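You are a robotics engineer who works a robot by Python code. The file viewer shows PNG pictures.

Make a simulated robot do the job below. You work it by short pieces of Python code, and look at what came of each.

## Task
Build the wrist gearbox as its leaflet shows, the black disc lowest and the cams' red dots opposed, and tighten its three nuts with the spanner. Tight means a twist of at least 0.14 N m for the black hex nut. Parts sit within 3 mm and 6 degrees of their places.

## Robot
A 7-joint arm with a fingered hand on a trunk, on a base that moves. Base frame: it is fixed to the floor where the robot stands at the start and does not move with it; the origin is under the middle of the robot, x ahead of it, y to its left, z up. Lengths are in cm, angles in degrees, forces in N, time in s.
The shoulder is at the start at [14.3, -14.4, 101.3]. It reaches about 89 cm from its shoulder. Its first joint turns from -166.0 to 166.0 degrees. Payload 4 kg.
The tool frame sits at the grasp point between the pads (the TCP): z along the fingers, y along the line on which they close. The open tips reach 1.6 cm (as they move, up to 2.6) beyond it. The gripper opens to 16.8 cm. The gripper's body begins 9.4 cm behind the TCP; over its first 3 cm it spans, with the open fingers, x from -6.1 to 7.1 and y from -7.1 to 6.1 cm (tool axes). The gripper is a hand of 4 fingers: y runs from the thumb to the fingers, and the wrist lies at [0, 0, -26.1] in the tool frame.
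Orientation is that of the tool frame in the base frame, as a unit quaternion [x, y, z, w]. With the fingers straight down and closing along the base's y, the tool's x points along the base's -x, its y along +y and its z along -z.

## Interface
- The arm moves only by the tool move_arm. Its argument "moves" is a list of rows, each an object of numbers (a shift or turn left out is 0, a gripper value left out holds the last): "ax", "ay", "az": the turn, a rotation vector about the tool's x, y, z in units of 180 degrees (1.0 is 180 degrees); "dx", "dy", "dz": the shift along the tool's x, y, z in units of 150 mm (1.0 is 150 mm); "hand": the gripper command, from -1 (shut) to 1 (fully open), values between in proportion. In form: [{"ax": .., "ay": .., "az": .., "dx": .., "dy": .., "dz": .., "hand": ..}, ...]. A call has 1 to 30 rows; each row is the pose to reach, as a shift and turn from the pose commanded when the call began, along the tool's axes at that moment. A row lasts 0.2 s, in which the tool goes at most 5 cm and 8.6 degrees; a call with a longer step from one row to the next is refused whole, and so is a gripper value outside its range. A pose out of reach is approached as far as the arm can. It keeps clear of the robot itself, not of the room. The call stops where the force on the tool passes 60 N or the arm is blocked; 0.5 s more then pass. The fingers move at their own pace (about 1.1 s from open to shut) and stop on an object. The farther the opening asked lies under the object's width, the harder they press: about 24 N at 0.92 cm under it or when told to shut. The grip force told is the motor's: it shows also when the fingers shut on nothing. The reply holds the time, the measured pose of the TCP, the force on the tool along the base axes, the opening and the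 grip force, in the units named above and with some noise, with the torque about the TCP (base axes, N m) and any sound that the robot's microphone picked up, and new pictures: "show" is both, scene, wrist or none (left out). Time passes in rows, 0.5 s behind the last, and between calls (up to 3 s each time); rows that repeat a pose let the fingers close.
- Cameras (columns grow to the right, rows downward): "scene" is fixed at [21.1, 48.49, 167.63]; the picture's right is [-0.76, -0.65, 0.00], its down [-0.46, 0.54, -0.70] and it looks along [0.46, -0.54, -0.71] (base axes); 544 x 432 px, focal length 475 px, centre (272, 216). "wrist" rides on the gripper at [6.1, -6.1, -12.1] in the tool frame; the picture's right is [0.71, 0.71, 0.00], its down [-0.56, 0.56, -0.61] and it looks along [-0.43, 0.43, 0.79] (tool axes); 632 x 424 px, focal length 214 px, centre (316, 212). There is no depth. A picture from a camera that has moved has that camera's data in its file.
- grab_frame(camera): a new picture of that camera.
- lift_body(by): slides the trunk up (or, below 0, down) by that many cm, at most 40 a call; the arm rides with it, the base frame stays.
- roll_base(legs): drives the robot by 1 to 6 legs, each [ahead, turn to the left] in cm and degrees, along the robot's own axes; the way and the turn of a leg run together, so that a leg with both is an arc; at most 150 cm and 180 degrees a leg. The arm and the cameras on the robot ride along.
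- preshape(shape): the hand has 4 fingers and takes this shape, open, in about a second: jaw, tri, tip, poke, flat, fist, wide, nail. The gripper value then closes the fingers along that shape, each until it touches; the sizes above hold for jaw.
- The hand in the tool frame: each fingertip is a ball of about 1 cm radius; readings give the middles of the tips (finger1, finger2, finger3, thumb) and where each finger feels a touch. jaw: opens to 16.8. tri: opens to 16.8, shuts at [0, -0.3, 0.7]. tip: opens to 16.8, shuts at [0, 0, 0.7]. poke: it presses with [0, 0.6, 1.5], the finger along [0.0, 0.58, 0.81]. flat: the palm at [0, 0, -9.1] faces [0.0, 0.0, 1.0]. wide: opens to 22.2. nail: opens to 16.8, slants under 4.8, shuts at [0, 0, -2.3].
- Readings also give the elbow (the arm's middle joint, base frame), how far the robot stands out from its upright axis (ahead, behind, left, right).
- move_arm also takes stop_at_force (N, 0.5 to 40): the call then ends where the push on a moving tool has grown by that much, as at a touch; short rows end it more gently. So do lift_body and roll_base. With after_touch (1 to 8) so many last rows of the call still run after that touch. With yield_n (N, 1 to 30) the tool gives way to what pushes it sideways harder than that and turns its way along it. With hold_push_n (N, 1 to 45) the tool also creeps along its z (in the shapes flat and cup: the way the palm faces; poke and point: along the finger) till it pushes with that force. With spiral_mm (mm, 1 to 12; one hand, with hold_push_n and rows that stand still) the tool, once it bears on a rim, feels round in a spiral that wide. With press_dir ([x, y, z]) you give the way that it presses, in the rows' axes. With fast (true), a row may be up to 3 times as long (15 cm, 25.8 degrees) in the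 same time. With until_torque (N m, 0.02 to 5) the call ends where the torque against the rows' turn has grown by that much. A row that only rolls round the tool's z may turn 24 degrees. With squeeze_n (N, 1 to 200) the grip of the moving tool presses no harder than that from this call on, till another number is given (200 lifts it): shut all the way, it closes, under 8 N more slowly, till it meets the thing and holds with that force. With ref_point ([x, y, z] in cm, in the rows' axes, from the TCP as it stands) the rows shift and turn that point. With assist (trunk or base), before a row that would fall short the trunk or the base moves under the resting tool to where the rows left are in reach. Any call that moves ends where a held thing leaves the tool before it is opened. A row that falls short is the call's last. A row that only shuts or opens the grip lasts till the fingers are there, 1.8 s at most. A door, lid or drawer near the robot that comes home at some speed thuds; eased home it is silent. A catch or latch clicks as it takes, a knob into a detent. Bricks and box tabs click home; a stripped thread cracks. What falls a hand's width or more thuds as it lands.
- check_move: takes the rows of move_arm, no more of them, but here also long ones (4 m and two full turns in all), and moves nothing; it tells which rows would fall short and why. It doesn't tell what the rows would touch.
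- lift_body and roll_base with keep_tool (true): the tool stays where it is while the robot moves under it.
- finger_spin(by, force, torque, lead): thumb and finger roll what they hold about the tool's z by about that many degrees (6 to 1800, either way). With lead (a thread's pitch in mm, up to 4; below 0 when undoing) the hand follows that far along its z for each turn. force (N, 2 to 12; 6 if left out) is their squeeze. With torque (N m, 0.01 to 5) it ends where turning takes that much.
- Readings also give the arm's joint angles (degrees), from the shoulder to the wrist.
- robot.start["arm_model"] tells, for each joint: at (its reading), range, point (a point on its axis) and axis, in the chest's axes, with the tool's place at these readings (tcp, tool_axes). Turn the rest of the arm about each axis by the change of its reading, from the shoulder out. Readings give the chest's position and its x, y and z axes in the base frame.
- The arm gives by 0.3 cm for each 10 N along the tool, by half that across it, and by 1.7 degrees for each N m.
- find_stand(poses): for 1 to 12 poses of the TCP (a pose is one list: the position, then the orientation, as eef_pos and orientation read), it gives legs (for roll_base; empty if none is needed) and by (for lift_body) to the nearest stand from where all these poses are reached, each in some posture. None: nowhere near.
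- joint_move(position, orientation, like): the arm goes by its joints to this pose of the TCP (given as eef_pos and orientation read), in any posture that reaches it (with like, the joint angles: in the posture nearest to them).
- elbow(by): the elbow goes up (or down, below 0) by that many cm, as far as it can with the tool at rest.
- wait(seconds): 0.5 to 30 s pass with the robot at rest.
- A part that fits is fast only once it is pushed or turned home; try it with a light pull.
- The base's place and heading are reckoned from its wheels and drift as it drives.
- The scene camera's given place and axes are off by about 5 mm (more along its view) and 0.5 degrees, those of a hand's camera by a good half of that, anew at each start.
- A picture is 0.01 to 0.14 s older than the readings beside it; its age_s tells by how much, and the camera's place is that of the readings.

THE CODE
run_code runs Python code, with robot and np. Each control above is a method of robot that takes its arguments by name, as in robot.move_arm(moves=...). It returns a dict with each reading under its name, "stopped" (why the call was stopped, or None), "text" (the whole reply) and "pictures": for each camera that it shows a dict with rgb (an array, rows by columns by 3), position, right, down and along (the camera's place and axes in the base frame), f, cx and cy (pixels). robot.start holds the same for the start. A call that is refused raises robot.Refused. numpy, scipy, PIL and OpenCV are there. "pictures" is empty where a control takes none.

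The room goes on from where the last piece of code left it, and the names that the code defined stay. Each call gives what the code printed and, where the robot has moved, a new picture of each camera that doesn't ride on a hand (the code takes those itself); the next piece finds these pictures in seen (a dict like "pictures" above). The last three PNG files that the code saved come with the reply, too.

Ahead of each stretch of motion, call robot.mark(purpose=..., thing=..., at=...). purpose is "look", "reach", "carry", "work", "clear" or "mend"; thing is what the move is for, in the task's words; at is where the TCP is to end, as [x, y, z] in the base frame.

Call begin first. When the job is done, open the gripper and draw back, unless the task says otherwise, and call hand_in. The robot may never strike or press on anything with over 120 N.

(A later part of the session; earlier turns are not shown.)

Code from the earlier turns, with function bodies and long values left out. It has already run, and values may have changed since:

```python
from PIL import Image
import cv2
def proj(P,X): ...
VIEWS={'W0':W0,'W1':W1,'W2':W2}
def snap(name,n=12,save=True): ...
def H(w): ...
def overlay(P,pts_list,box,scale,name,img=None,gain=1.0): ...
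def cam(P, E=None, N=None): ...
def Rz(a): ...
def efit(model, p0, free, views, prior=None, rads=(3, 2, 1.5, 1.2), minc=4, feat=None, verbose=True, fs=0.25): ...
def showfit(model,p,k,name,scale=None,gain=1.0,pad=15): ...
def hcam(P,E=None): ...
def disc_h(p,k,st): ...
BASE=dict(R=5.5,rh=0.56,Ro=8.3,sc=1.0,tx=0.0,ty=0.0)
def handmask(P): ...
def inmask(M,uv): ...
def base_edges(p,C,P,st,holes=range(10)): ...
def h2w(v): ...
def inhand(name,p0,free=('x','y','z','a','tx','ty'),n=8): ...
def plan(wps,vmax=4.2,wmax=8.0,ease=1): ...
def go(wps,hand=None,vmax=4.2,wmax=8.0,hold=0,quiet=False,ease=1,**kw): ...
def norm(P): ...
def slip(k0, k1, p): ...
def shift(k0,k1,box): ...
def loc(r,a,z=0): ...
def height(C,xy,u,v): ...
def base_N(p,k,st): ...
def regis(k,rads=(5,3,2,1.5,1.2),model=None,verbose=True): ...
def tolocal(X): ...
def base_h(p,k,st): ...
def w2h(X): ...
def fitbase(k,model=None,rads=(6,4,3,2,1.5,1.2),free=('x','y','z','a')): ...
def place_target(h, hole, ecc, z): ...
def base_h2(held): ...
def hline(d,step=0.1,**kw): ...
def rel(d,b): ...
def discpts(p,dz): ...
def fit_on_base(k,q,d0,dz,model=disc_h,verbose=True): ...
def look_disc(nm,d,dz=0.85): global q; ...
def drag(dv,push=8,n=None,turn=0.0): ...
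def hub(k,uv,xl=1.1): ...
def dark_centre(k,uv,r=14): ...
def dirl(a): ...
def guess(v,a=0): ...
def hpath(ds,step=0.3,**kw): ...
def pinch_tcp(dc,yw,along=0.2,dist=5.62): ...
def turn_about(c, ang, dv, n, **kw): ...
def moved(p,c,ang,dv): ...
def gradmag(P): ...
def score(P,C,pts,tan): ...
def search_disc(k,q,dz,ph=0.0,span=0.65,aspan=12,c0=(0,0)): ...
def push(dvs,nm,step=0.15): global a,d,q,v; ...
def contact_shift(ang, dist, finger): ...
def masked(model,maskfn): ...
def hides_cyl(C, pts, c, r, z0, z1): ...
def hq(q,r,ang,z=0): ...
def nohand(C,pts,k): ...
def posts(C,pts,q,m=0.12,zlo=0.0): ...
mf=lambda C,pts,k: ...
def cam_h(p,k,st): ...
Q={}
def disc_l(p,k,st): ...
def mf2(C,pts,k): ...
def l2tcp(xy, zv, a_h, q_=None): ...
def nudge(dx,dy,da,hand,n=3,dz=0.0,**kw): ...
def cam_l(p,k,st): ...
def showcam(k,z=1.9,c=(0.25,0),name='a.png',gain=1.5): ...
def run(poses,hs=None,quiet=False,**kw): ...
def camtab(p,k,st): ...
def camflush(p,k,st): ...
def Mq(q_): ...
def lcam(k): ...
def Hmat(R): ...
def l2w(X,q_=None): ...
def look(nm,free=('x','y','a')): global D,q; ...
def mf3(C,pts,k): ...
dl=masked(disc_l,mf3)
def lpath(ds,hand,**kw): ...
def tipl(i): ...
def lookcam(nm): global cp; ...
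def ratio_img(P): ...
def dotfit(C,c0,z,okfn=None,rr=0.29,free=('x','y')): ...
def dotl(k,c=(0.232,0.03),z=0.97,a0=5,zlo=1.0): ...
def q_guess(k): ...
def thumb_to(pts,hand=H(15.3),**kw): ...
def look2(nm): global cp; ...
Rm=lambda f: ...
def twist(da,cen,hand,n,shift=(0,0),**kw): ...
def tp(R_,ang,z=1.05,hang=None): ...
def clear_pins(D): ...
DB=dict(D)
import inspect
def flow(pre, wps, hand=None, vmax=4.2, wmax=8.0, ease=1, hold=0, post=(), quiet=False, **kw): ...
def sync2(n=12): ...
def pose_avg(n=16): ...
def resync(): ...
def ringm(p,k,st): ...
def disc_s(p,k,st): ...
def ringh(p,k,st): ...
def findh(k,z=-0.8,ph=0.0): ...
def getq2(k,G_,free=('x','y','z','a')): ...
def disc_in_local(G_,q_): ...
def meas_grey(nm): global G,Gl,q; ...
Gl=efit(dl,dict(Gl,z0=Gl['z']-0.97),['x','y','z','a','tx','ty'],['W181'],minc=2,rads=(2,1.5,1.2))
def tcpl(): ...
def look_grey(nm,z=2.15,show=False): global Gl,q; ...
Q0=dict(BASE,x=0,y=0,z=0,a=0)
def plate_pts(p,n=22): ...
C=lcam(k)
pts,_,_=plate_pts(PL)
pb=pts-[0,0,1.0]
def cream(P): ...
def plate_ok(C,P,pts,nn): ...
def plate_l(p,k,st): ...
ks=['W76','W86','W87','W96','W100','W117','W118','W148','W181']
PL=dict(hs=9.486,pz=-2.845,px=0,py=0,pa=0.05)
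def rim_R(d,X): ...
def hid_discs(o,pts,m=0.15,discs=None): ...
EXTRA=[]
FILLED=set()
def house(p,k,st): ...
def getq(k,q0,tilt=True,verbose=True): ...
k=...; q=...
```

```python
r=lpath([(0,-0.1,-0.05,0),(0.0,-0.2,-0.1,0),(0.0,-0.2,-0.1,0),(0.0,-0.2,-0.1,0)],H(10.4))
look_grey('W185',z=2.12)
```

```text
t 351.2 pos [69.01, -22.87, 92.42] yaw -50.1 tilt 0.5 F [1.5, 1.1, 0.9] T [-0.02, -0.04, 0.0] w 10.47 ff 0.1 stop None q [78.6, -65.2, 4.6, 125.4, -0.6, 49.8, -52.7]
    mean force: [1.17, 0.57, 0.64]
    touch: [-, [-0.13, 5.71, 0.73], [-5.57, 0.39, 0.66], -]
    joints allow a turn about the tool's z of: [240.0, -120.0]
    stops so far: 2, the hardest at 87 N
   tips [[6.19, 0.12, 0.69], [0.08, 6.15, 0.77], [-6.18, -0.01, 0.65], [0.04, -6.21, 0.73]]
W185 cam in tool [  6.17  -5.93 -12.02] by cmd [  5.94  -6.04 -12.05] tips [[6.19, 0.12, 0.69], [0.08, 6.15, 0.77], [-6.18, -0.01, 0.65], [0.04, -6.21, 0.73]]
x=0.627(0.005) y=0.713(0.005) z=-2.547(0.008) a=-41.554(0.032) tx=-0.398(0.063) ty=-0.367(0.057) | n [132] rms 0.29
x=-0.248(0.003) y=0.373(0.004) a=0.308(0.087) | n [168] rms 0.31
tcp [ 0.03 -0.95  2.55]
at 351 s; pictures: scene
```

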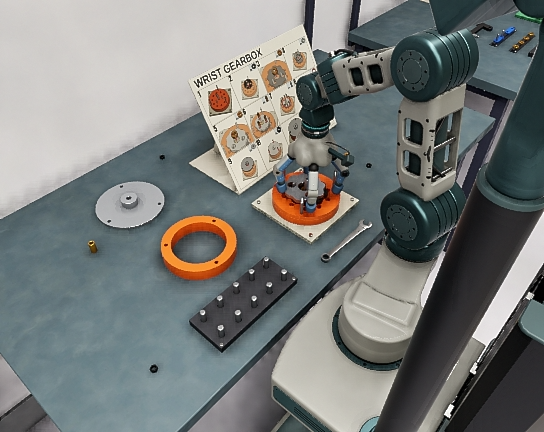

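```python
r=lpath([(0,-0.12,0,0),(0.0,-0.25,0,0),(0.0,-0.25,0,0),(0.0,-0.25,0,0)],H(10.4))
look_grey('W186',z=2.12)
```

```text
t 352.1 pos [68.69, -22.66, 92.5] yaw -50.2 tilt 0.3 F [0.3, 0.5, 0.7] T [-0.01, -0.01, -0.04] w 10.47 ff 0.1 stop None q [78.9, -65.6, 4.0, 126.1, -0.5, 49.7, -52.7]
    mean force: [-1.08, 0.66, 1.94]
    touch: [-, [-0.16, 5.68, 0.58], [-5.71, 0.43, 0.69], -]
    joints allow a turn about the tool's z of: [240.0, -120.0]
    stops so far: 2, the hardest at 87 N
   tips [[6.19, 0.12, 0.69], [-0.01, 6.26, 0.67], [-6.4, -0.04, 0.75], [0.04, -6.21, 0.73]]
W186 cam in tool [  5.97  -6.22 -11.89] by cmd [  5.97  -6.19 -12.01] tips [[6.19, 0.12, 0.69], [-0.01, 6.26, 0.67], [-6.4, -0.04, 0.75], [0.04, -6.21, 0.73]]
x=0.870(0.005) y=0.955(0.005) z=-2.550(0.008) a=-41.531(0.033) tx=-0.243(0.057) ty=-0.228(0.063) | n [132] rms 0.27
x=-0.093(0.003) y=0.238(0.004) a=3.721(0.088) | n [164] rms 0.31
tcp [-0.   -1.29  2.55]
at 352 s; pictures: scene
```

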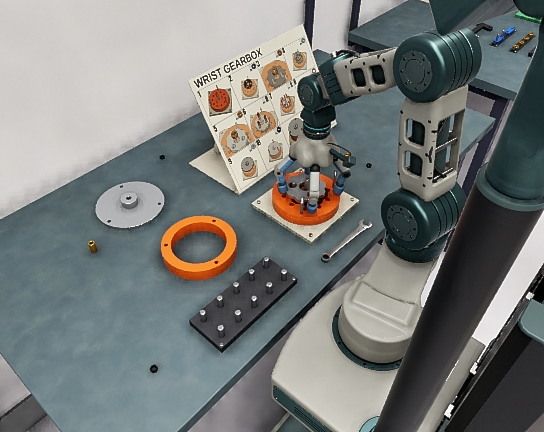

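```python
c=tcpl(); rot=(Gl['a']+45)-(-q['a']); print(c,rot)
tg=np.array([Gl['x'],Gl['y'],0])-Rz(Gl['a']+45)@np.array([-0.1,0.12,0]); tg[2]=2.72
d=tg-c
robot.mark(purpose='mend',thing='grey disc',at=[float(x) for x in l2w(tg)])
r=lpath([(d[0]*0.5,d[1]*0.6,d[2]*0.3,0),(d[0],d[1],d[2],rot*0.5),(d[0],d[1],d[2],rot)],H(10.8))
look_grey('W187',z=2.12)
```

```text
[-0.   -1.29  2.55] 7.190239383066611
t 353.3 pos [70.06, -22.85, 92.62] yaw -43.1 tilt 0.4 F [-0.4, 1.4, -0.3] T [-0.04, -0.05, -0.16] w 10.76 ff 0.1 stop None q [77.7, -64.4, 6.2, 123.0, -0.6, 50.8, -59.6]
    touch: [-, -, -, [-0.93, -7.05, -2.27]]
    joints allow a turn about the tool's z of: [240.0, -110.0]
    stops so far: 2, the hardest at 87 N
   tips [[6.33, 0.03, 0.73], [-0.02, 6.25, 0.77], [-6.4, -0.04, 0.75], [0.0, -6.38, 0.67]]
W187 cam in tool [  6.16  -6.12 -11.92] by cmd [  6.18  -6.25 -12.02] tips [[6.33, 0.03, 0.73], [-0.02, 6.25, 0.77], [-6.4, -0.04, 0.75], [0.0, -6.38, 0.67]]
x=-0.108(0.004) y=-0.022(0.004) z=-2.784(0.006) a=-48.495(0.027) tx=-0.326(0.049) ty=-0.419(0.050) | n [145] rms 0.24
x=-0.068(0.003) y=0.307(0.004) a=3.899(0.083) | n [187] rms 0.26
tcp [0.08 0.1  2.78]
at 353 s; pictures: scene
```

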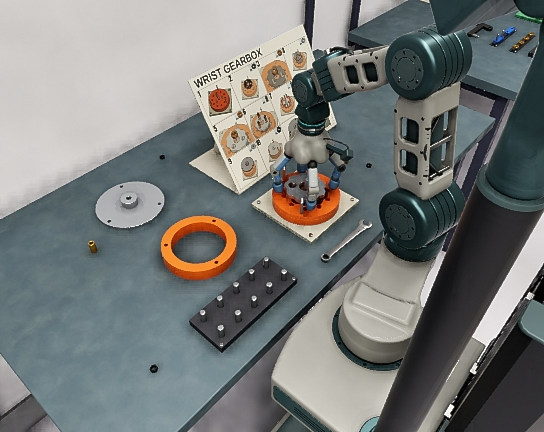

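```python
r=lpath([(-0.03,0.12,-0.05,-1.0)]*5,H(8.8),squeeze_n=4)
look_grey('W188',z=2.12)
```

```text
t 354.7 pos [70.21, -22.79, 92.71] yaw -44.1 tilt 0.5 F [-0.3, 3.6, 6.5] T [0.07, 0.03, -0.06] w 8.96 ff 4.3 stop None q [77.4, -64.1, 6.3, 122.6, -0.6, 51.2, -58.5]
    mean force: [-0.44, 1.1, 1.7]
    touch: [[4.74, -0.21, 0.69], [-0.19, 4.89, 0.7], [-5.11, -0.02, 0.82], [-0.15, -5.1, 0.66]]
    joints allow a turn about the tool's z of: [240.0, -110.0]
    stops so far: 2, the hardest at 87 N
   tips [[5.26, -0.01, 0.54], [0.0, 5.28, 0.55], [-5.46, -0.09, 0.72], [0.04, -5.55, 0.77]]
W188 cam in tool [  5.99  -6.03 -12.12] by cmd [  6.02  -6.15 -12.32] tips [[5.26, -0.01, 0.54], [0.0, 5.28, 0.55], [-5.46, -0.09, 0.72], [0.04, -5.55, 0.77]]
x=-0.223(0.004) y=-0.207(0.004) z=-3.007(0.006) a=-47.452(0.029) tx=-0.388(0.047) ty=-0.290(0.049) | n [154] rms 0.23
x=-0.002(0.003) y=0.285(0.004) a=4.472(0.085) | n [169] rms 0.27
tcp [0.02 0.3  3.01]
at 355 s; pictures: scene
```

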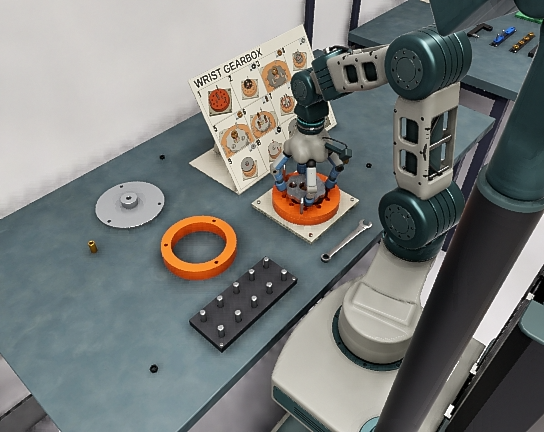

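```python
r=lpath([(0,0,0.1,-1.0),(0,0,0.1,-2.0)],H(10.8),squeeze_n=200)
look_grey('W189',z=2.12,show=True)
```

```text
t 355.6 pos [70.33, -22.97, 92.62] yaw -45.9 tilt 0.6 F [0.3, 0.2, 0.1] T [-0.01, -0.02, -0.03] w 10.69 ff 0.1 stop None q [77.4, -63.9, 6.2, 122.9, -0.8, 50.7, -56.8]
    joints allow a turn about the tool's z of: [240.0, -110.0]
    stops so far: 2, the hardest at 87 N
   tips [[6.34, 0.13, 0.53], [0.05, 6.28, 0.6], [-6.33, -0.01, 0.72], [0.01, -6.44, 0.59]]
W189 cam in tool [  6.28  -5.98 -12.02] by cmd [  6.09  -6.18 -12.01] tips [[6.34, 0.13, 0.53], [0.05, 6.28, 0.6], [-6.33, -0.01, 0.72], [0.01, -6.44, 0.59]]
x=-0.269(0.004) y=-0.119(0.004) z=-2.809(0.006) a=-45.690(0.028) tx=-0.560(0.049) ty=-0.315(0.049) | n [149] rms 0.25
x=0.001(0.003) y=0.287(0.003) a=4.474(0.080) | n [193] rms 0.27
tcp [0.13 0.27 2.81]
at 356 s; pictures: scene, wrist.png
```

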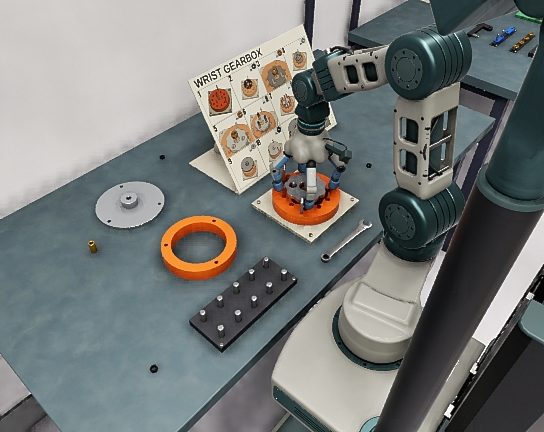

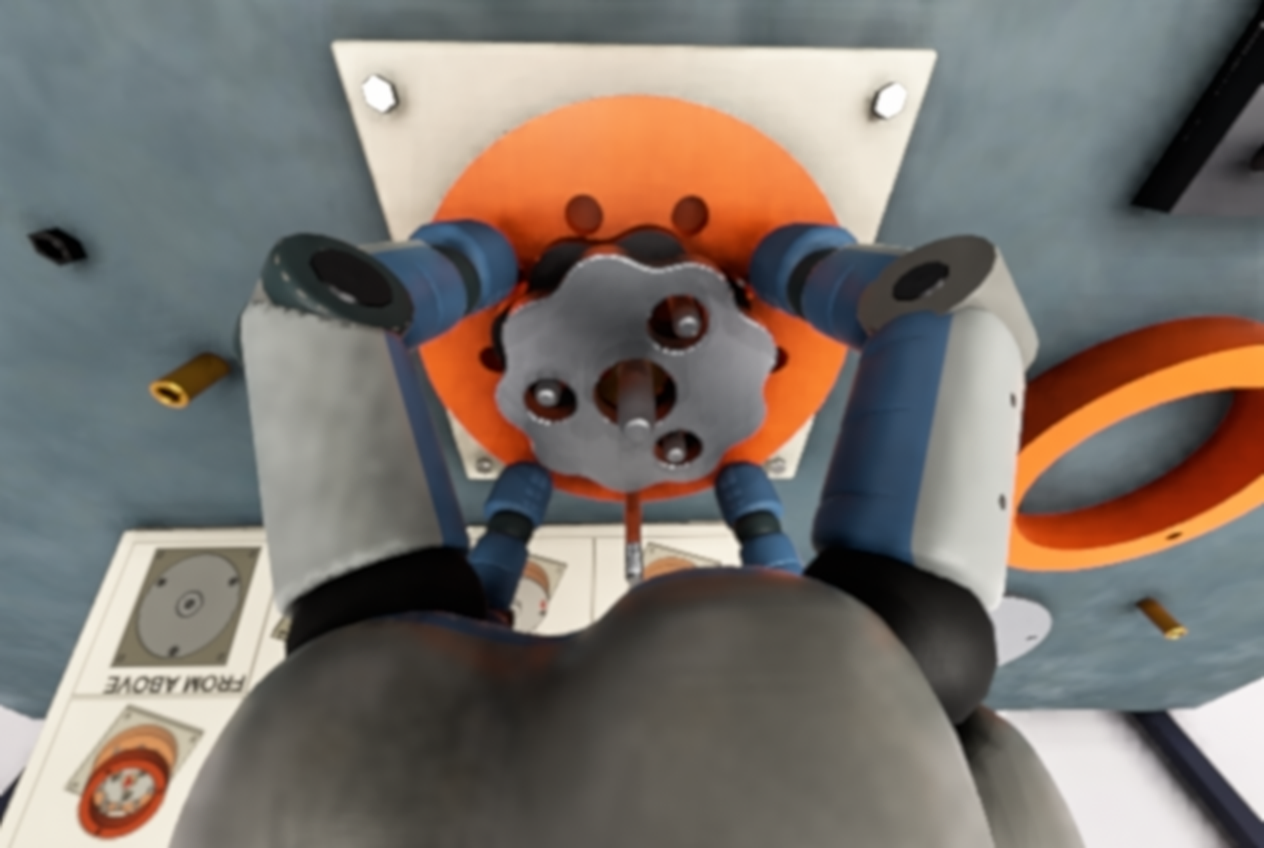

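```python
def u_(a): return np.array([np.cos(np.radians(a)),np.sin(np.radians(a)),0.])
def lgo(W,hand,**kw):
    # W: rows (x,y,z,h) of the TCP in local axes; h: local azimuth of the hand's x
    c=tcpl(); h0=-q['a']
    return lpath([(w[0]-c[0],w[1]-c[1],w[2]-c[2],(w[3]-h0+180)%360-180) for w in W],hand,**kw)
def vpose(cx,cy,a,s,z=2.84):
    t=np.array([cx,cy,0])-s*u_(80+a); return (t[0],t[1],z,35+a)
W=[(0.03,-0.4,2.84,45.2),(-0.1,-0.8,2.84,40.8),vpose(0,0.287,4.4,1.5),vpose(-0.03,0.287,3.6,1.8),vpose(-0.06,0.25,2.8,1.9)]
robot.mark(purpose='mend',thing='grey disc',at=[float(x) for x in l2w(W[-1][:3])])
r=lgo(W,H(11.15))
look_grey('W190',z=2.12,show=True)
```

```text
t 357.0 pos [68.5, -22.55, 92.65] yaw -54.0 tilt 0.3 F [0.9, -0.6, 0.1] T [-0.02, -0.02, -0.05] w 11.08 ff 0.1 stop None q [77.8, -65.0, 2.7, 127.2, -0.3, 49.8, -48.6]
    touch: [-, -, [-5.89, 0.06, 0.67], -]
    joints allow a turn about the tool's z of: [230.0, -120.0]
    stops so far: 2, the hardest at 87 N
   tips [[6.51, 0.03, 0.58], [0.04, 6.63, 0.57], [-6.61, 0.0, 0.78], [-0.01, -6.48, 0.62]]
W190 cam in tool [  6.22  -6.11 -11.89] by cmd [  5.99  -6.2  -11.9 ] tips [[6.51, 0.03, 0.58], [0.04, 6.63, 0.57], [-6.61, 0.0, 0.78], [-0.01, -6.48, 0.62]]
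x=1.205(0.005) y=1.007(0.005) z=-2.768(0.007) a=-37.736(0.031) tx=-0.319(0.058) ty=-0.316(0.054) | n [139] rms 0.26
x=-0.024(0.004) y=0.217(0.004) a=4.260(0.095) | n [174] rms 0.33
tcp [-0.32 -1.54  2.77]
at 357 s; pictures: scene, wrist.png
```

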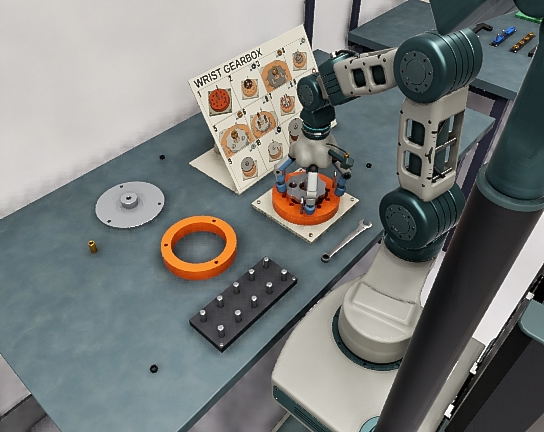

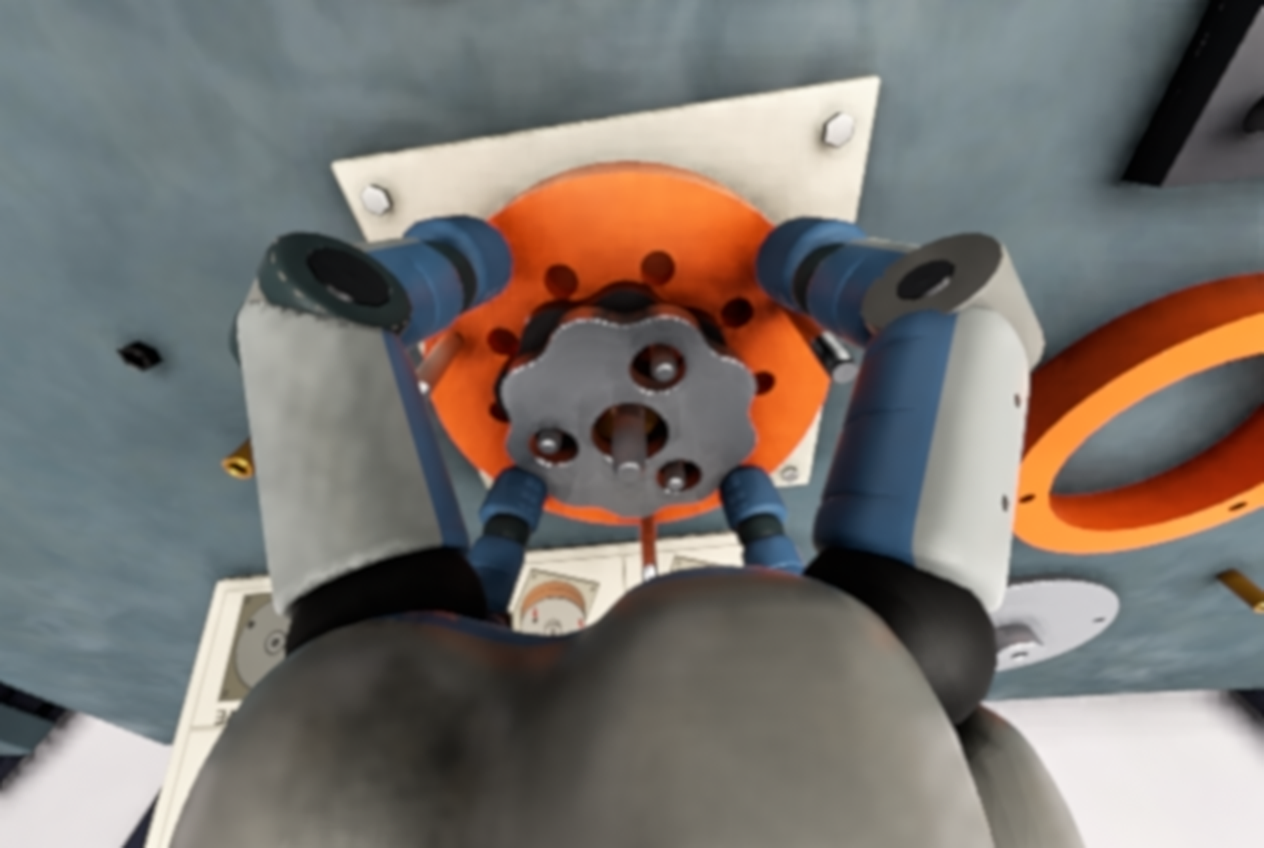

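```python
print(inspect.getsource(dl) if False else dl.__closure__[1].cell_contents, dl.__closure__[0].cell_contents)
def gmask(kind):
    def f(C,pts,k):
        idx=np.arange(len(pts)); ok=nohand(C,pts,k)&~posts(C,pts,Q0,m=0.14,zlo=2.15)
        return ok&({'in':idx>=108,'out':idx<108,'all':idx>=0}[kind])
    return f
g_in,g_out=masked(disc_l,gmask('in')),masked(disc_l,gmask('out'))
for k,g0 in [('W181',(-0.277,0.36,1.25)),('W182',(-0.277,0.36,1.25)),('W183',(-0.277,0.36,1.25)),('W186',(-0.08,0.28,3.8)),('W187',(-0.08,0.28,3.8)),('W188',(0,0.28,4.4)),('W189',(0,0.28,4.4)),('W190',(0,0.25,4.3))]:
    p=dict(Gl,x=g0[0],y=g0[1],a=g0[2],z=2.12,z0=1.15)
    print(k,end=' in  '); efit(g_in,p,['x','y','a','rh','rb'],[k],minc=4,rads=(2,1.5,1.2))
    print(k,end=' out '); efit(g_out,p,['x','y','a','rp'],[k],minc=4,rads=(2,1.5,1.2))
showfit(dl,Gl,'W190','a.png',gain=1.4,pad=20)
```

```text
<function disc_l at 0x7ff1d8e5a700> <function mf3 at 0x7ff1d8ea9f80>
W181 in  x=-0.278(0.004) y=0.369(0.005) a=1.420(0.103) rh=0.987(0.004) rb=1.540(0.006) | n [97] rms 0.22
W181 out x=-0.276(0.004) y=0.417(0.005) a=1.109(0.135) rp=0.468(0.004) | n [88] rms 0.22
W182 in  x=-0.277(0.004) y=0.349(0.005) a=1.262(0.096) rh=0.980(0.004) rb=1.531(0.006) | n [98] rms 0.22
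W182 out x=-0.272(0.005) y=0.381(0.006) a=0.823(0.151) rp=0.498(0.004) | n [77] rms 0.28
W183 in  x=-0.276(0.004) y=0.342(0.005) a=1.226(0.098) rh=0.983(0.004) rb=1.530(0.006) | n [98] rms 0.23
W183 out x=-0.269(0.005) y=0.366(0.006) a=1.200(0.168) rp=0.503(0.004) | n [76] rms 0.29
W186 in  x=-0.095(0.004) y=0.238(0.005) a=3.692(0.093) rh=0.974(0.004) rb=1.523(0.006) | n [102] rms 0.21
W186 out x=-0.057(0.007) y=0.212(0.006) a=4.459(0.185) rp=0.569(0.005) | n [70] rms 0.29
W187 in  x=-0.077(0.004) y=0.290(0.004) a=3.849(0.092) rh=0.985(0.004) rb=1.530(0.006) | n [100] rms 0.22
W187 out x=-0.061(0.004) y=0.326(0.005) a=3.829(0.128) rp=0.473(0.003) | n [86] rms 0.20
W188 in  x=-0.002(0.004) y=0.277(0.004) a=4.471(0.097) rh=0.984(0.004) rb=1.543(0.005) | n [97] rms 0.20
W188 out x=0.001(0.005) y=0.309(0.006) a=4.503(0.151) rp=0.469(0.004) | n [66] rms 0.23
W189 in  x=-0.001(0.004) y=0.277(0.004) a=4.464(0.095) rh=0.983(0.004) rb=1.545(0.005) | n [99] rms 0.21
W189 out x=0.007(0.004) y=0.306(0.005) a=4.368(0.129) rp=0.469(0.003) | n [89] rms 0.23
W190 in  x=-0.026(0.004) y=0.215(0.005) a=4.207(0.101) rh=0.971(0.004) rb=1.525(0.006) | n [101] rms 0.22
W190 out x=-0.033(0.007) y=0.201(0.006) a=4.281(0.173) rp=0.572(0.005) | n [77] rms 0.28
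at 357 s; pictures: a.png
```

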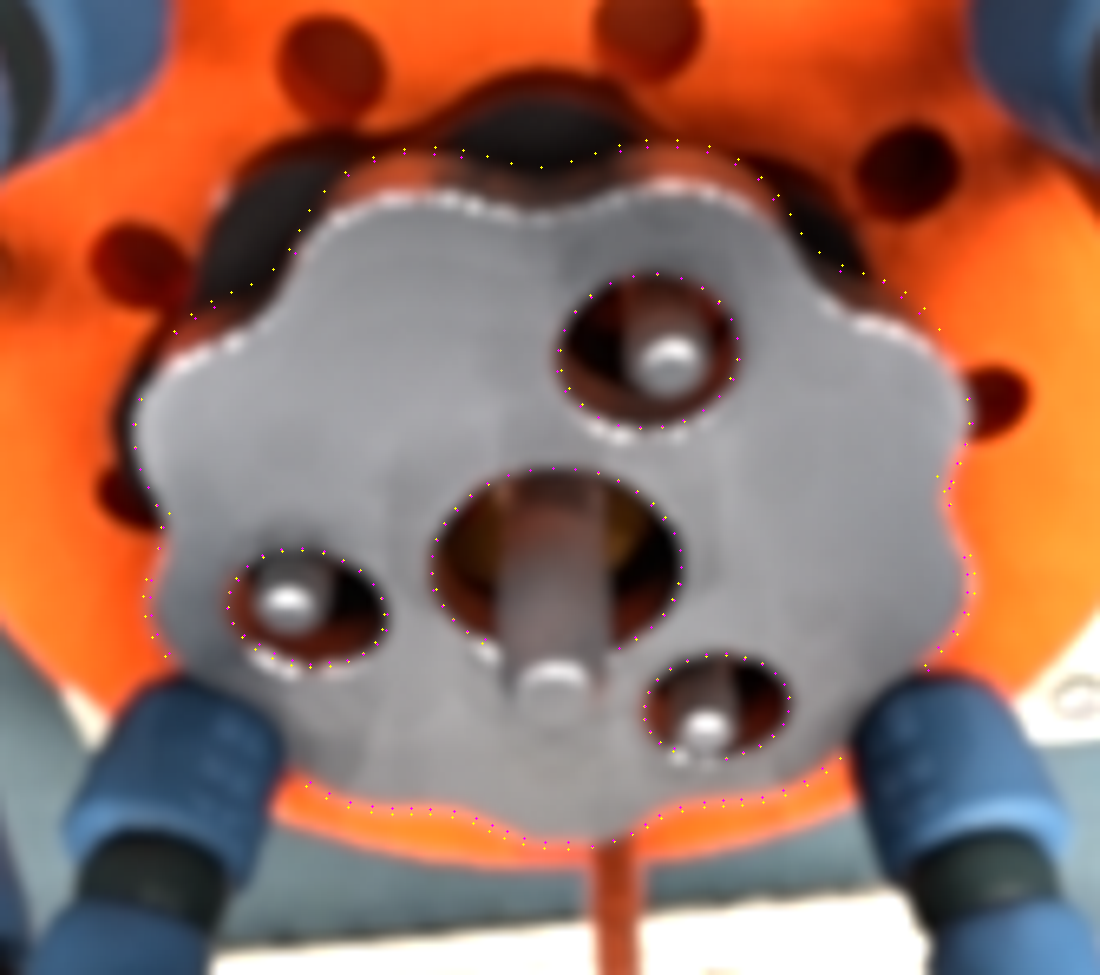

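```python
def inner(C,pts,k): return np.arange(len(pts))>=108
h_in=masked(disc_h,inner)
import io,contextlib
for k,ph in [('W16',0),('W21',0),('W27',0),('W157',20),('W160',20),('W163',20),('W166',20)]:
    with contextlib.redirect_stdout(io.StringIO()): p=findh(k,ph=ph)
    print(k,'all z %.3f'%p['z'],end=' | '); efit(h_in,dict(p,tx=0,ty=0),['x','y','z','a','rh','rb'],[k],minc=3,rads=(2,1.5,1.2))
for k,g0 in [('W181',(-0.277,0.36,1.25)),('W182',(-0.277,0.36,1.25)),('W187',(-0.08,0.28,3.8)),('W189',(0,0.28,4.4)),('W190',(0,0.25,4.3))]:
    p=dict(Gl,x=g0[0],y=g0[1],a=g0[2],z=2.12,z0=1.15)
    print(k,end=' in  '); efit(g_in,p,['x','y','z','a','rh','rb'],[k],minc=4,rads=(2,1.5,1.2))
```

```text
W16 all z -0.798 | x=-0.072(0.009) y=0.282(0.010) z=-0.870(0.019) a=14.633(0.082) rh=0.999(0.004) rb=1.561(0.005) | n [102] rms 0.15
W21 all z -0.790 | x=-0.146(0.008) y=0.192(0.009) z=-0.860(0.018) a=15.137(0.080) rh=1.001(0.003) rb=1.567(0.005) | n [106] rms 0.12
W27 all z -0.802 | x=0.180(0.009) y=-0.216(0.009) z=-0.876(0.019) a=75.269(0.081) rh=0.998(0.003) rb=1.566(0.005) | n [108] rms 0.15
W157 all z -0.788 | x=-0.008(0.009) y=-0.100(0.009) z=-0.877(0.020) a=73.128(0.089) rh=0.985(0.004) rb=1.541(0.005) | n [108] rms 0.19
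W160 all z -0.760 | x=-0.019(0.010) y=0.173(0.010) z=-0.892(0.020) a=74.966(0.092) rh=0.987(0.004) rb=1.542(0.005) | n [108] rms 0.19
W163 all z -0.757 | x=-0.054(0.010) y=0.197(0.010) z=-0.887(0.020) a=75.064(0.091) rh=0.987(0.004) rb=1.553(0.005) | n [108] rms 0.19
W166 all z -0.733 | x=0.007(0.010) y=0.221(0.010) z=-0.841(0.021) a=75.006(0.097) rh=0.983(0.004) rb=1.545(0.005) | n [108] rms 0.20
W181 in  x=-0.275(0.004) y=0.329(0.015) z=2.183(0.024) a=1.379(0.097) rh=0.986(0.004) rb=1.534(0.006) | n [99] rms 0.21
W182 in  x=-0.279(0.004) y=0.368(0.017) z=2.093(0.023) a=1.272(0.097) rh=0.981(0.004) rb=1.533(0.006) | n [98] rms 0.22
W187 in  x=-0.071(0.004) y=0.260(0.013) z=2.169(0.020) a=3.806(0.087) rh=0.982(0.004) rb=1.526(0.006) | n [101] rms 0.21
W189 in  x=0.001(0.004) y=0.246(0.013) z=2.169(0.020) a=4.423(0.088) rh=0.981(0.004) rb=1.540(0.006) | n [102] rms 0.20
W190 in  x=-0.024(0.005) y=0.237(0.018) z=2.090(0.022) a=4.219(0.101) rh=0.974(0.004) rb=1.527(0.006) | n [101] rms 0.22
at 357 s; pictures: none, as the robot has not moved
```

```python
def b_in_f(C,pts,k): return (np.arange(len(pts))>=144)&nohand(C,pts,k)&~posts(C,pts,Q0,m=0.14,zlo=1.0)
b_in=masked(disc_l,b_in_f)
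Gsave=dict(Gl); Gl=dict(Gl,x=100.0)
for k in ['W76','W86','W96','W100','W117','W118','W148']:
    q_=getq(k,dict(Q[k]),verbose=False)
    p=efit(dl,dict(DB),['x','y','a'],[k],minc=2,rads=(4,3,2,1.5),verbose=False)
    print(k,'a_h %.0f z %.1f | all %.3f %.3f %.2f'%(q_['a'],q_['z'],p['x'],p['y'],p['a']),end=' | '); efit(b_in,p,['x','y','z','a','rh'],[k],minc=2,rads=(2,1.5,1.2))
Gl=Gsave
```

```text
W76 a_h -62 z -8.3 | all 0.315 -0.004 2.67 | x=0.270(0.019) y=0.018(0.016) z=0.922(0.045) a=2.838(0.129) rh=0.991(0.006) | n [50] rms 0.17
W86 a_h 8 z -7.2 | all 0.324 -0.003 2.39 | x=0.287(0.016) y=-0.006(0.014) z=1.080(0.051) a=2.444(0.147) rh=1.005(0.006) | n [41] rms 0.21
W96 a_h -0 z -4.6 | all 0.240 0.040 -0.07 | x=0.294(0.014) y=0.018(0.018) z=1.003(0.048) a=-1.281(0.169) rh=1.013(0.006) | n [37] rms 0.26
W100 a_h 0 z -4.1 | all 0.239 0.040 0.11 | x=0.350(0.016) y=0.134(0.019) z=0.717(0.044) a=-0.200(0.175) rh=1.047(0.008) | n [38] rms 0.30
W117 a_h 0 z -4.1 | all 0.298 0.001 -0.47 | x=0.281(0.011) y=0.013(0.012) z=1.035(0.031) a=-0.207(0.109) rh=1.028(0.005) | n [61] rms 0.25
W118 a_h -130 z -4.1 | all 0.297 -0.017 -0.80 | x=0.307(0.010) y=-0.013(0.007) z=1.024(0.032) a=-0.895(0.102) rh=1.005(0.005) | n [43] rms 0.22
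W148 a_h -10 z -7.5 | all 0.226 0.067 -0.88 | x=0.183(0.012) y=0.068(0.009) z=1.094(0.037) a=-0.817(0.100) rh=1.001(0.004) | n [61] rms 0.17
at 357 s; pictures: none, as the robot has not moved
```

```python
def look_grey(nm,z=2.11,show=False):
    global q,Gl
    snap(nm,n=16,save=show); q=getq(nm,q_guess(nm),verbose=False)
    p=efit(dl,dict(Gl,z=z,z0=z-0.97,tx=0,ty=0),['x','y','a'],[nm],minc=2,rads=(3,2),verbose=False)
    Gl=efit(g_in,dict(p,rh=0.982,rb=1.533),['x','y','a'],[nm],minc=4,rads=(2,1.5,1.2)); print('tcp',tcpl().round(2),'h %.1f'%-q['a'])
    for i in range(4):
        v=tipl(i)-[Gl['x'],Gl['y'],0]; print('  tip',i,'R %.2f az %.1f z %.2f'%(np.hypot(v[0],v[1]),(np.degrees(np.arctan2(v[1],v[0]))-Gl['a'])%360,v[2]),end='')
    print()
r=lgo([(-0.42,-1.7,2.8,36.6),(-0.52,-1.9,2.8,35.5)],H(11.15))
look_grey('W191')
```

```text
t 357.7 pos [67.95, -22.38, 92.58] yaw -56.0 tilt 0.4 F [1.5, -1.5, 0.6] T [-0.04, 0.01, 0.04] w 11.09 ff 0.1 stop None q [77.8, -65.0, 2.0, 128.0, -0.6, 50.0, -46.3]
    touch: [-, -, [-6.06, -0.08, 0.7], -]
    joints allow a turn about the tool's z of: [230.0, -120.0]
    stops so far: 2, the hardest at 87 N
   tips [[6.51, 0.03, 0.58], [0.04, 6.63, 0.57], [-6.68, 0.03, 0.64], [-0.01, -6.48, 0.62]]
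W191 cam in tool [  6.34  -5.85 -12.13] by cmd [  6.07  -6.14 -12.08] tips [[6.51, 0.03, 0.58], [0.04, 6.63, 0.57], [-6.68, 0.03, 0.64], [-0.01, -6.48, 0.62]]
x=-0.108(0.004) y=0.198(0.005) a=2.947(0.098) | n [101] rms 0.20
tcp [-0.55 -1.9   2.82] h 35.8
  tip 0 R 8.22 az 222.7 z 2.30  tip 1 R 5.44 az 140.3 z 2.28  tip 2 R 5.28 az 17.3 z 2.11  tip 3 R 8.08 az 291.5 z 2.16
at 358 s; pictures: scene
```

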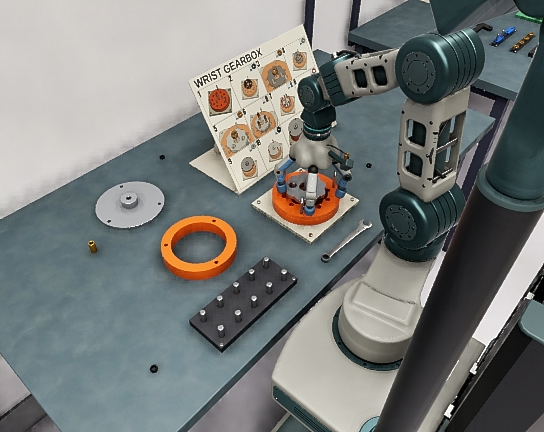

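```python
r=lpath([(-0.05,-0.09,0,-1.0),(-0.1,-0.18,0,-1.95)],H(11.15))
look_grey('W192')
```

```text
t 358.6 pos [68.02, -22.13, 92.83] yaw -58.0 tilt 0.4 F [0.5, -0.2, 1.5] T [0.02, -0.01, 0.01] w 11.09 ff 0.0 stop None q [77.7, -65.1, 1.2, 128.6, -0.4, 49.8, -44.1]
    touch: [-, -, [-6.23, -0.05, 0.84], -]
    joints allow a turn about the tool's z of: [230.0, -130.0]
    stops so far: 2, the hardest at 87 N
   tips [[6.51, 0.03, 0.58], [-0.06, 6.74, 0.61], [-6.68, 0.03, 0.64], [-0.01, -6.48, 0.62]]
W192 cam in tool [  6.2   -6.13 -11.89] by cmd [  5.98  -6.15 -12.04] tips [[6.51, 0.03, 0.58], [-0.06, 6.74, 0.61], [-6.68, 0.03, 0.64], [-0.01, -6.48, 0.62]]
x=-0.171(0.004) y=0.151(0.005) a=1.507(0.098) | n [100] rms 0.19
tcp [-0.66 -2.04  2.86] h 33.7
  tip 0 R 8.28 az 222.8 z 2.33  tip 1 R 5.42 az 139.0 z 2.30  tip 2 R 5.28 az 15.5 z 2.18  tip 3 R 8.19 az 290.8 z 2.20
at 359 s; pictures: scene
```

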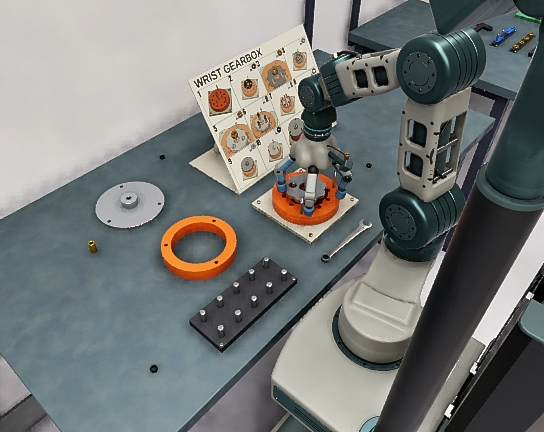

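```python
r=lpath([(0.02,-0.14,-0.05,0),(0.04,-0.28,-0.08,0)],H(11.15))
look_grey('W193')
```

```text
t 359.3 pos [67.71, -22.25, 92.54] yaw -58.2 tilt 0.5 F [1.4, -0.5, 1.0] T [-0.04, -0.03, 0.01] w 11.19 ff 0.0 stop None q [78.0, -65.3, 1.0, 129.3, -0.5, 49.3, -44.2]
    joints allow a turn about the tool's z of: [230.0, -130.0]
    stops so far: 2, the hardest at 87 N
   tips [[6.51, 0.03, 0.58], [0.01, 6.77, 0.59], [-6.83, 0.03, 0.74], [-0.01, -6.48, 0.62]]
W193 cam in tool [  6.34  -6.09 -12.07] by cmd [  6.07  -6.19 -12.01] tips [[6.51, 0.03, 0.58], [0.01, 6.77, 0.59], [-6.83, 0.03, 0.74], [-0.01, -6.48, 0.62]]
x=-0.220(0.004) y=0.096(0.005) a=0.283(0.097) | n [96] rms 0.18
tcp [-0.62 -2.35  2.76] h 33.6
  tip 0 R 8.39 az 225.6 z 2.23  tip 1 R 5.24 az 142.3 z 2.24  tip 2 R 5.44 az 14.2 z 1.98  tip 3 R 8.46 az 291.9 z 2.08
at 359 s; pictures: scene
```

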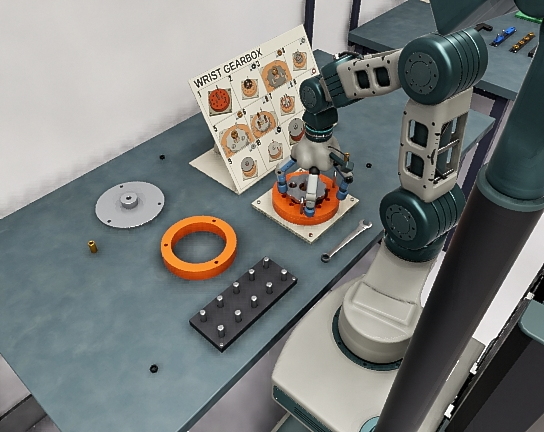

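```python
r=lpath([(0.035,-0.07,0,0.3),(0.07,-0.15,0,0.6)],H(11.15))
look_grey('W194',show=True)
```

```text
t 360.3 pos [67.44, -22.07, 92.7] yaw -57.6 tilt 0.6 F [0.1, 2.3, 1.0] T [-0.06, -0.03, 0.01] w 11.19 ff 0.1 stop None q [78.1, -65.4, 0.7, 129.6, -0.5, 49.3, -44.6]
    joints allow a turn about the tool's z of: [230.0, -130.0]
    stops so far: 2, the hardest at 87 N
   tips [[6.51, 0.03, 0.58], [0.0, 6.78, 0.64], [-6.61, -0.02, 0.73], [-0.01, -6.48, 0.62]]
W194 cam in tool [  6.07  -6.05 -11.85] by cmd [  6.1   -6.12 -11.93] tips [[6.51, 0.03, 0.58], [0.0, 6.78, 0.64], [-6.61, -0.02, 0.73], [-0.01, -6.48, 0.62]]
x=-0.201(0.009) y=0.002(0.009) a=2.643(0.179) | n [47] rms 0.30
tcp [-0.67 -2.49  2.77] h 34.0
  tip 0 R 8.48 az 223.4 z 2.22  tip 1 R 5.29 az 141.1 z 2.20  tip 2 R 5.16 az 10.8 z 2.00  tip 3 R 8.47 az 289.3 z 2.09
at 360 s; pictures: scene, wrist.png
```

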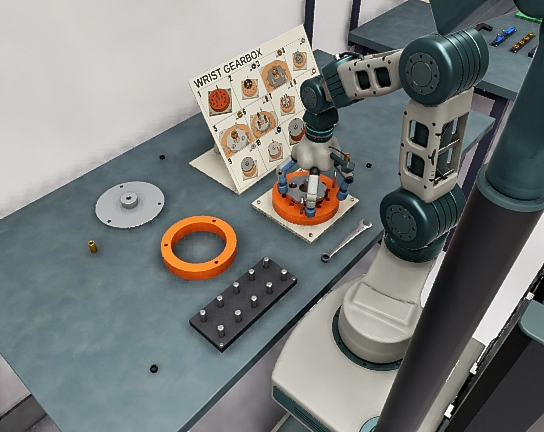

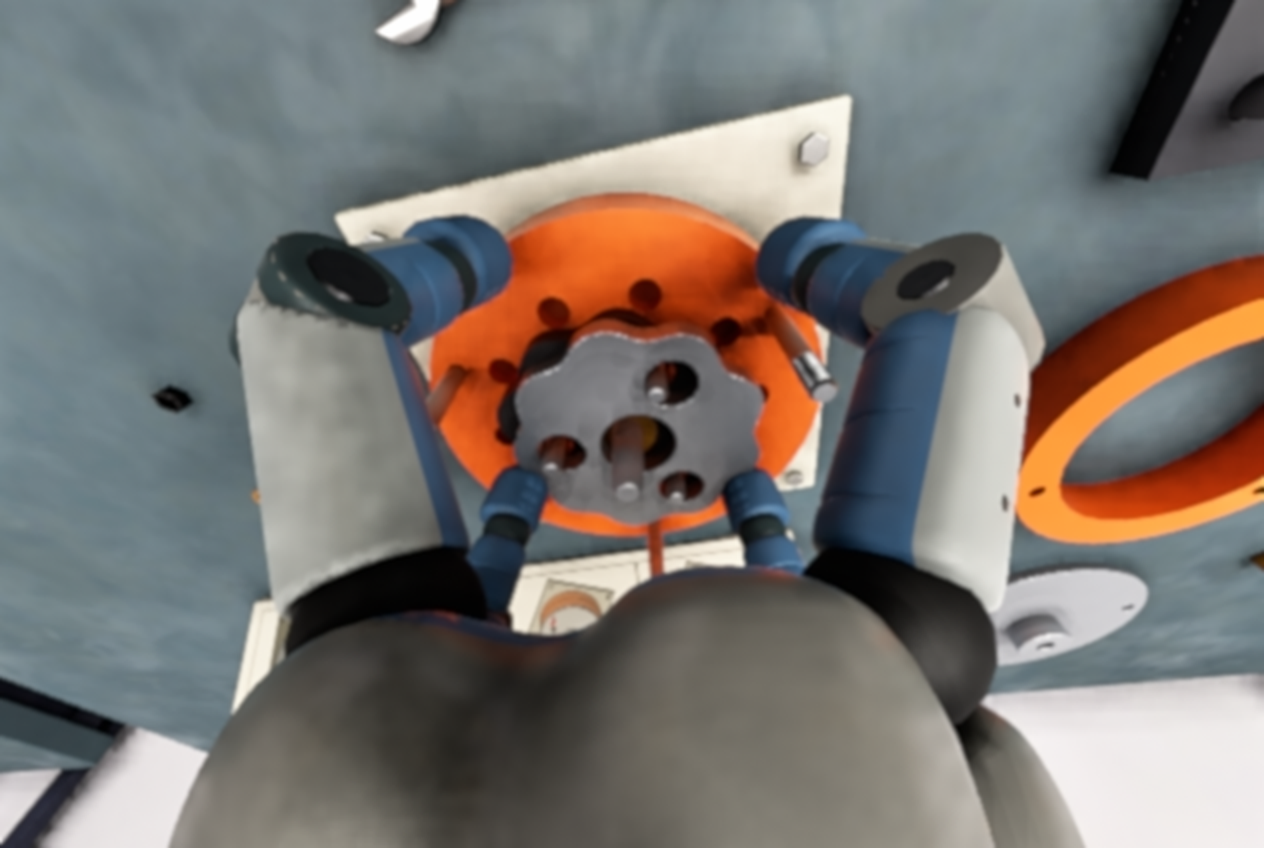

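```python
def search_l(k,g0,span=0.8,aspan=8):
    C=lcam(k); best=(-1,)
    for aa in np.arange(-aspan,aspan+0.1,2):
        d0=dict(g0,x=0,y=0,a=aa); _,pts,tan,_,_=disc_l(d0,k,None); pts,tan=pts[108:],tan[108:]
        for x in np.arange(-span,span+0.01,0.1):
            for y in np.arange(-span,span+0.01,0.1):
                s_=score(VIEWS[k],C,pts+[x,y,0],tan)
                if s_>best[0]: best=(s_,dict(d0,x=x,y=y))
    return best[1]
Gl=efit(g_in,search_l('W194',Gl),['x','y','a'],['W194'],minc=4,rads=(3,2,1.5,1.2))
q=getq('W194',q_guess('W194'))
Gl=efit(g_in,Gl,['x','y','a'],['W194'],minc=4,rads=(2,1.5,1.2))
showfit(dl,Gl,'W194','a.png',gain=1.4,pad=25)
pts=disc_l(dict(DB,ch=0.0),'W194',None)[1][:108]
overlay(lcam('W194'),[proj(lcam('W194'),pts)],(235,135,400,280),7,'b.png',gain=1.6);
```

```text
x=-0.460(0.004) y=-0.140(0.005) a=-3.004(0.105) | n [87] rms 0.19
x=1.960(0.005) y=1.661(0.004) z=-2.778(0.008) a=-34.020(0.035) tx=-0.553(0.057) ty=-0.296(0.054) | n [147] rms 0.26
x=-0.463(0.004) y=-0.139(0.005) a=-3.002(0.105) | n [87] rms 0.19
at 360 s; pictures: a.png, b.png
```

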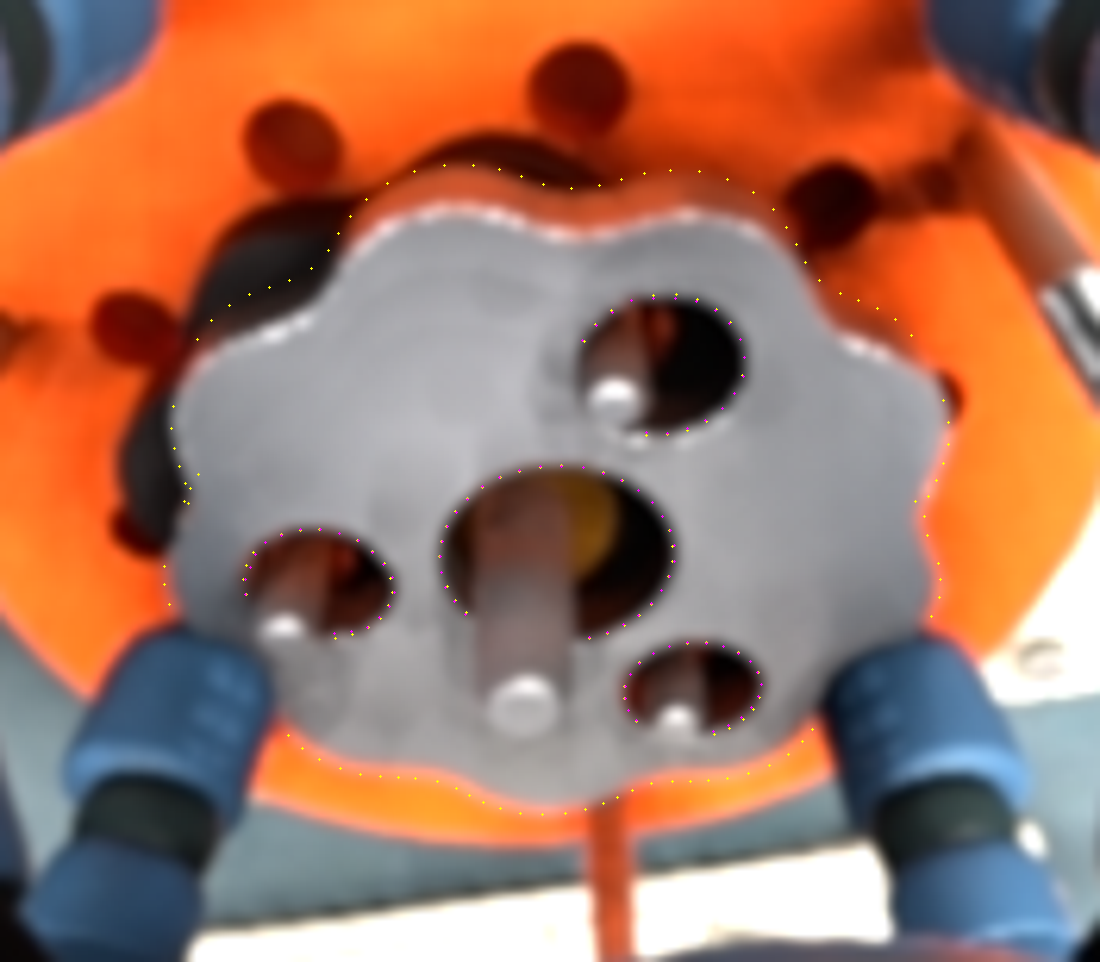

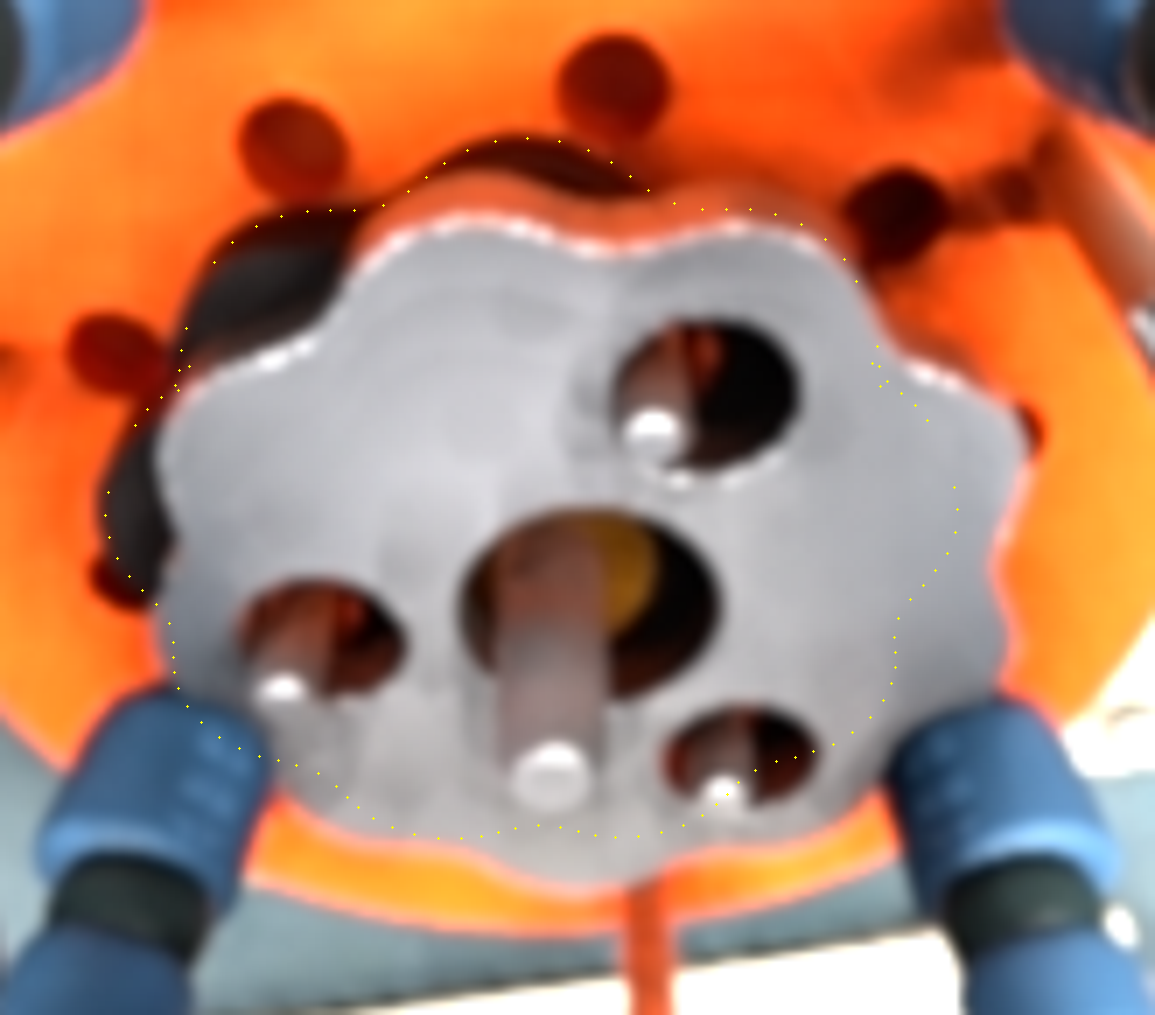

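```python
B2=np.array([72.0,-43.5,87.4]); cand=[]
for k,P in VIEWS.items():
    C=cam(P); v=B2-C['position']
    if v@C['along']>2:
        uv=proj(C,B2)
        if 10<uv[0]<622 and 10<uv[1]<414: cand.append((round(float(np.linalg.norm(v)),1),k,uv.round().astype(int)))
cand.sort(key=lambda x:x[0]); print(cand[:24])
tiles=[]
for d_,k,uv in cand[:24]:
    im=np.asarray(VIEWS[k]['rgb']).astype(np.uint8); im=cv2.copyMakeBorder(im,40,40,40,40,cv2.BORDER_CONSTANT)
    t=cv2.resize(im[uv[1]+5:uv[1]+75,uv[0]+5:uv[0]+75],None,fx=3,fy=3,interpolation=cv2.INTER_CUBIC); cv2.putText(t,k,(3,14),0,0.5,(255,255,0),1); tiles.append(t)
Image.fromarray(np.vstack([np.hstack(tiles[i*6:i*6+6]) for i in range(4)])).save('a.png')
```

```text
[(18.1, 'W11', array([226, 228])), (20.5, 'W5', array([565, 163])), (20.6, 'W4', array([561, 165])), (21.9, 'W6', array([533, 147])), (22.6, 'W12', array([247, 180])), (23.2, 'W74', array([118, 146])), (23.2, 'W75', array([118, 146])), (23.3, 'W73', array([108, 143])), (23.5, 'W3', array([507, 143])), (23.6, 'W9', array([248, 111])), (23.7, 'W10', array([247, 110])), (23.8, 'W27', array([311, 294])), (23.9, 'W15', array([268, 292])), (23.9, 'W16', array([268, 292])), (24.0, 'W21', array([276, 293])), (24.1, 'W14', array([269, 291])), (24.2, 'W18', array([270, 288])), (24.3, 'W17', array([269, 288])), (24.4, 'W19', array([270, 287])), (24.4, 'W20', array([270, 287])), (24.4, 'W72', array([54, 94])), (24.6, 'W71', array([50, 97])), (24.7, 'W22', array([276, 281])), (24.8, 'W48', array([12, 55]))]
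at 360 s; pictures: a.png
```

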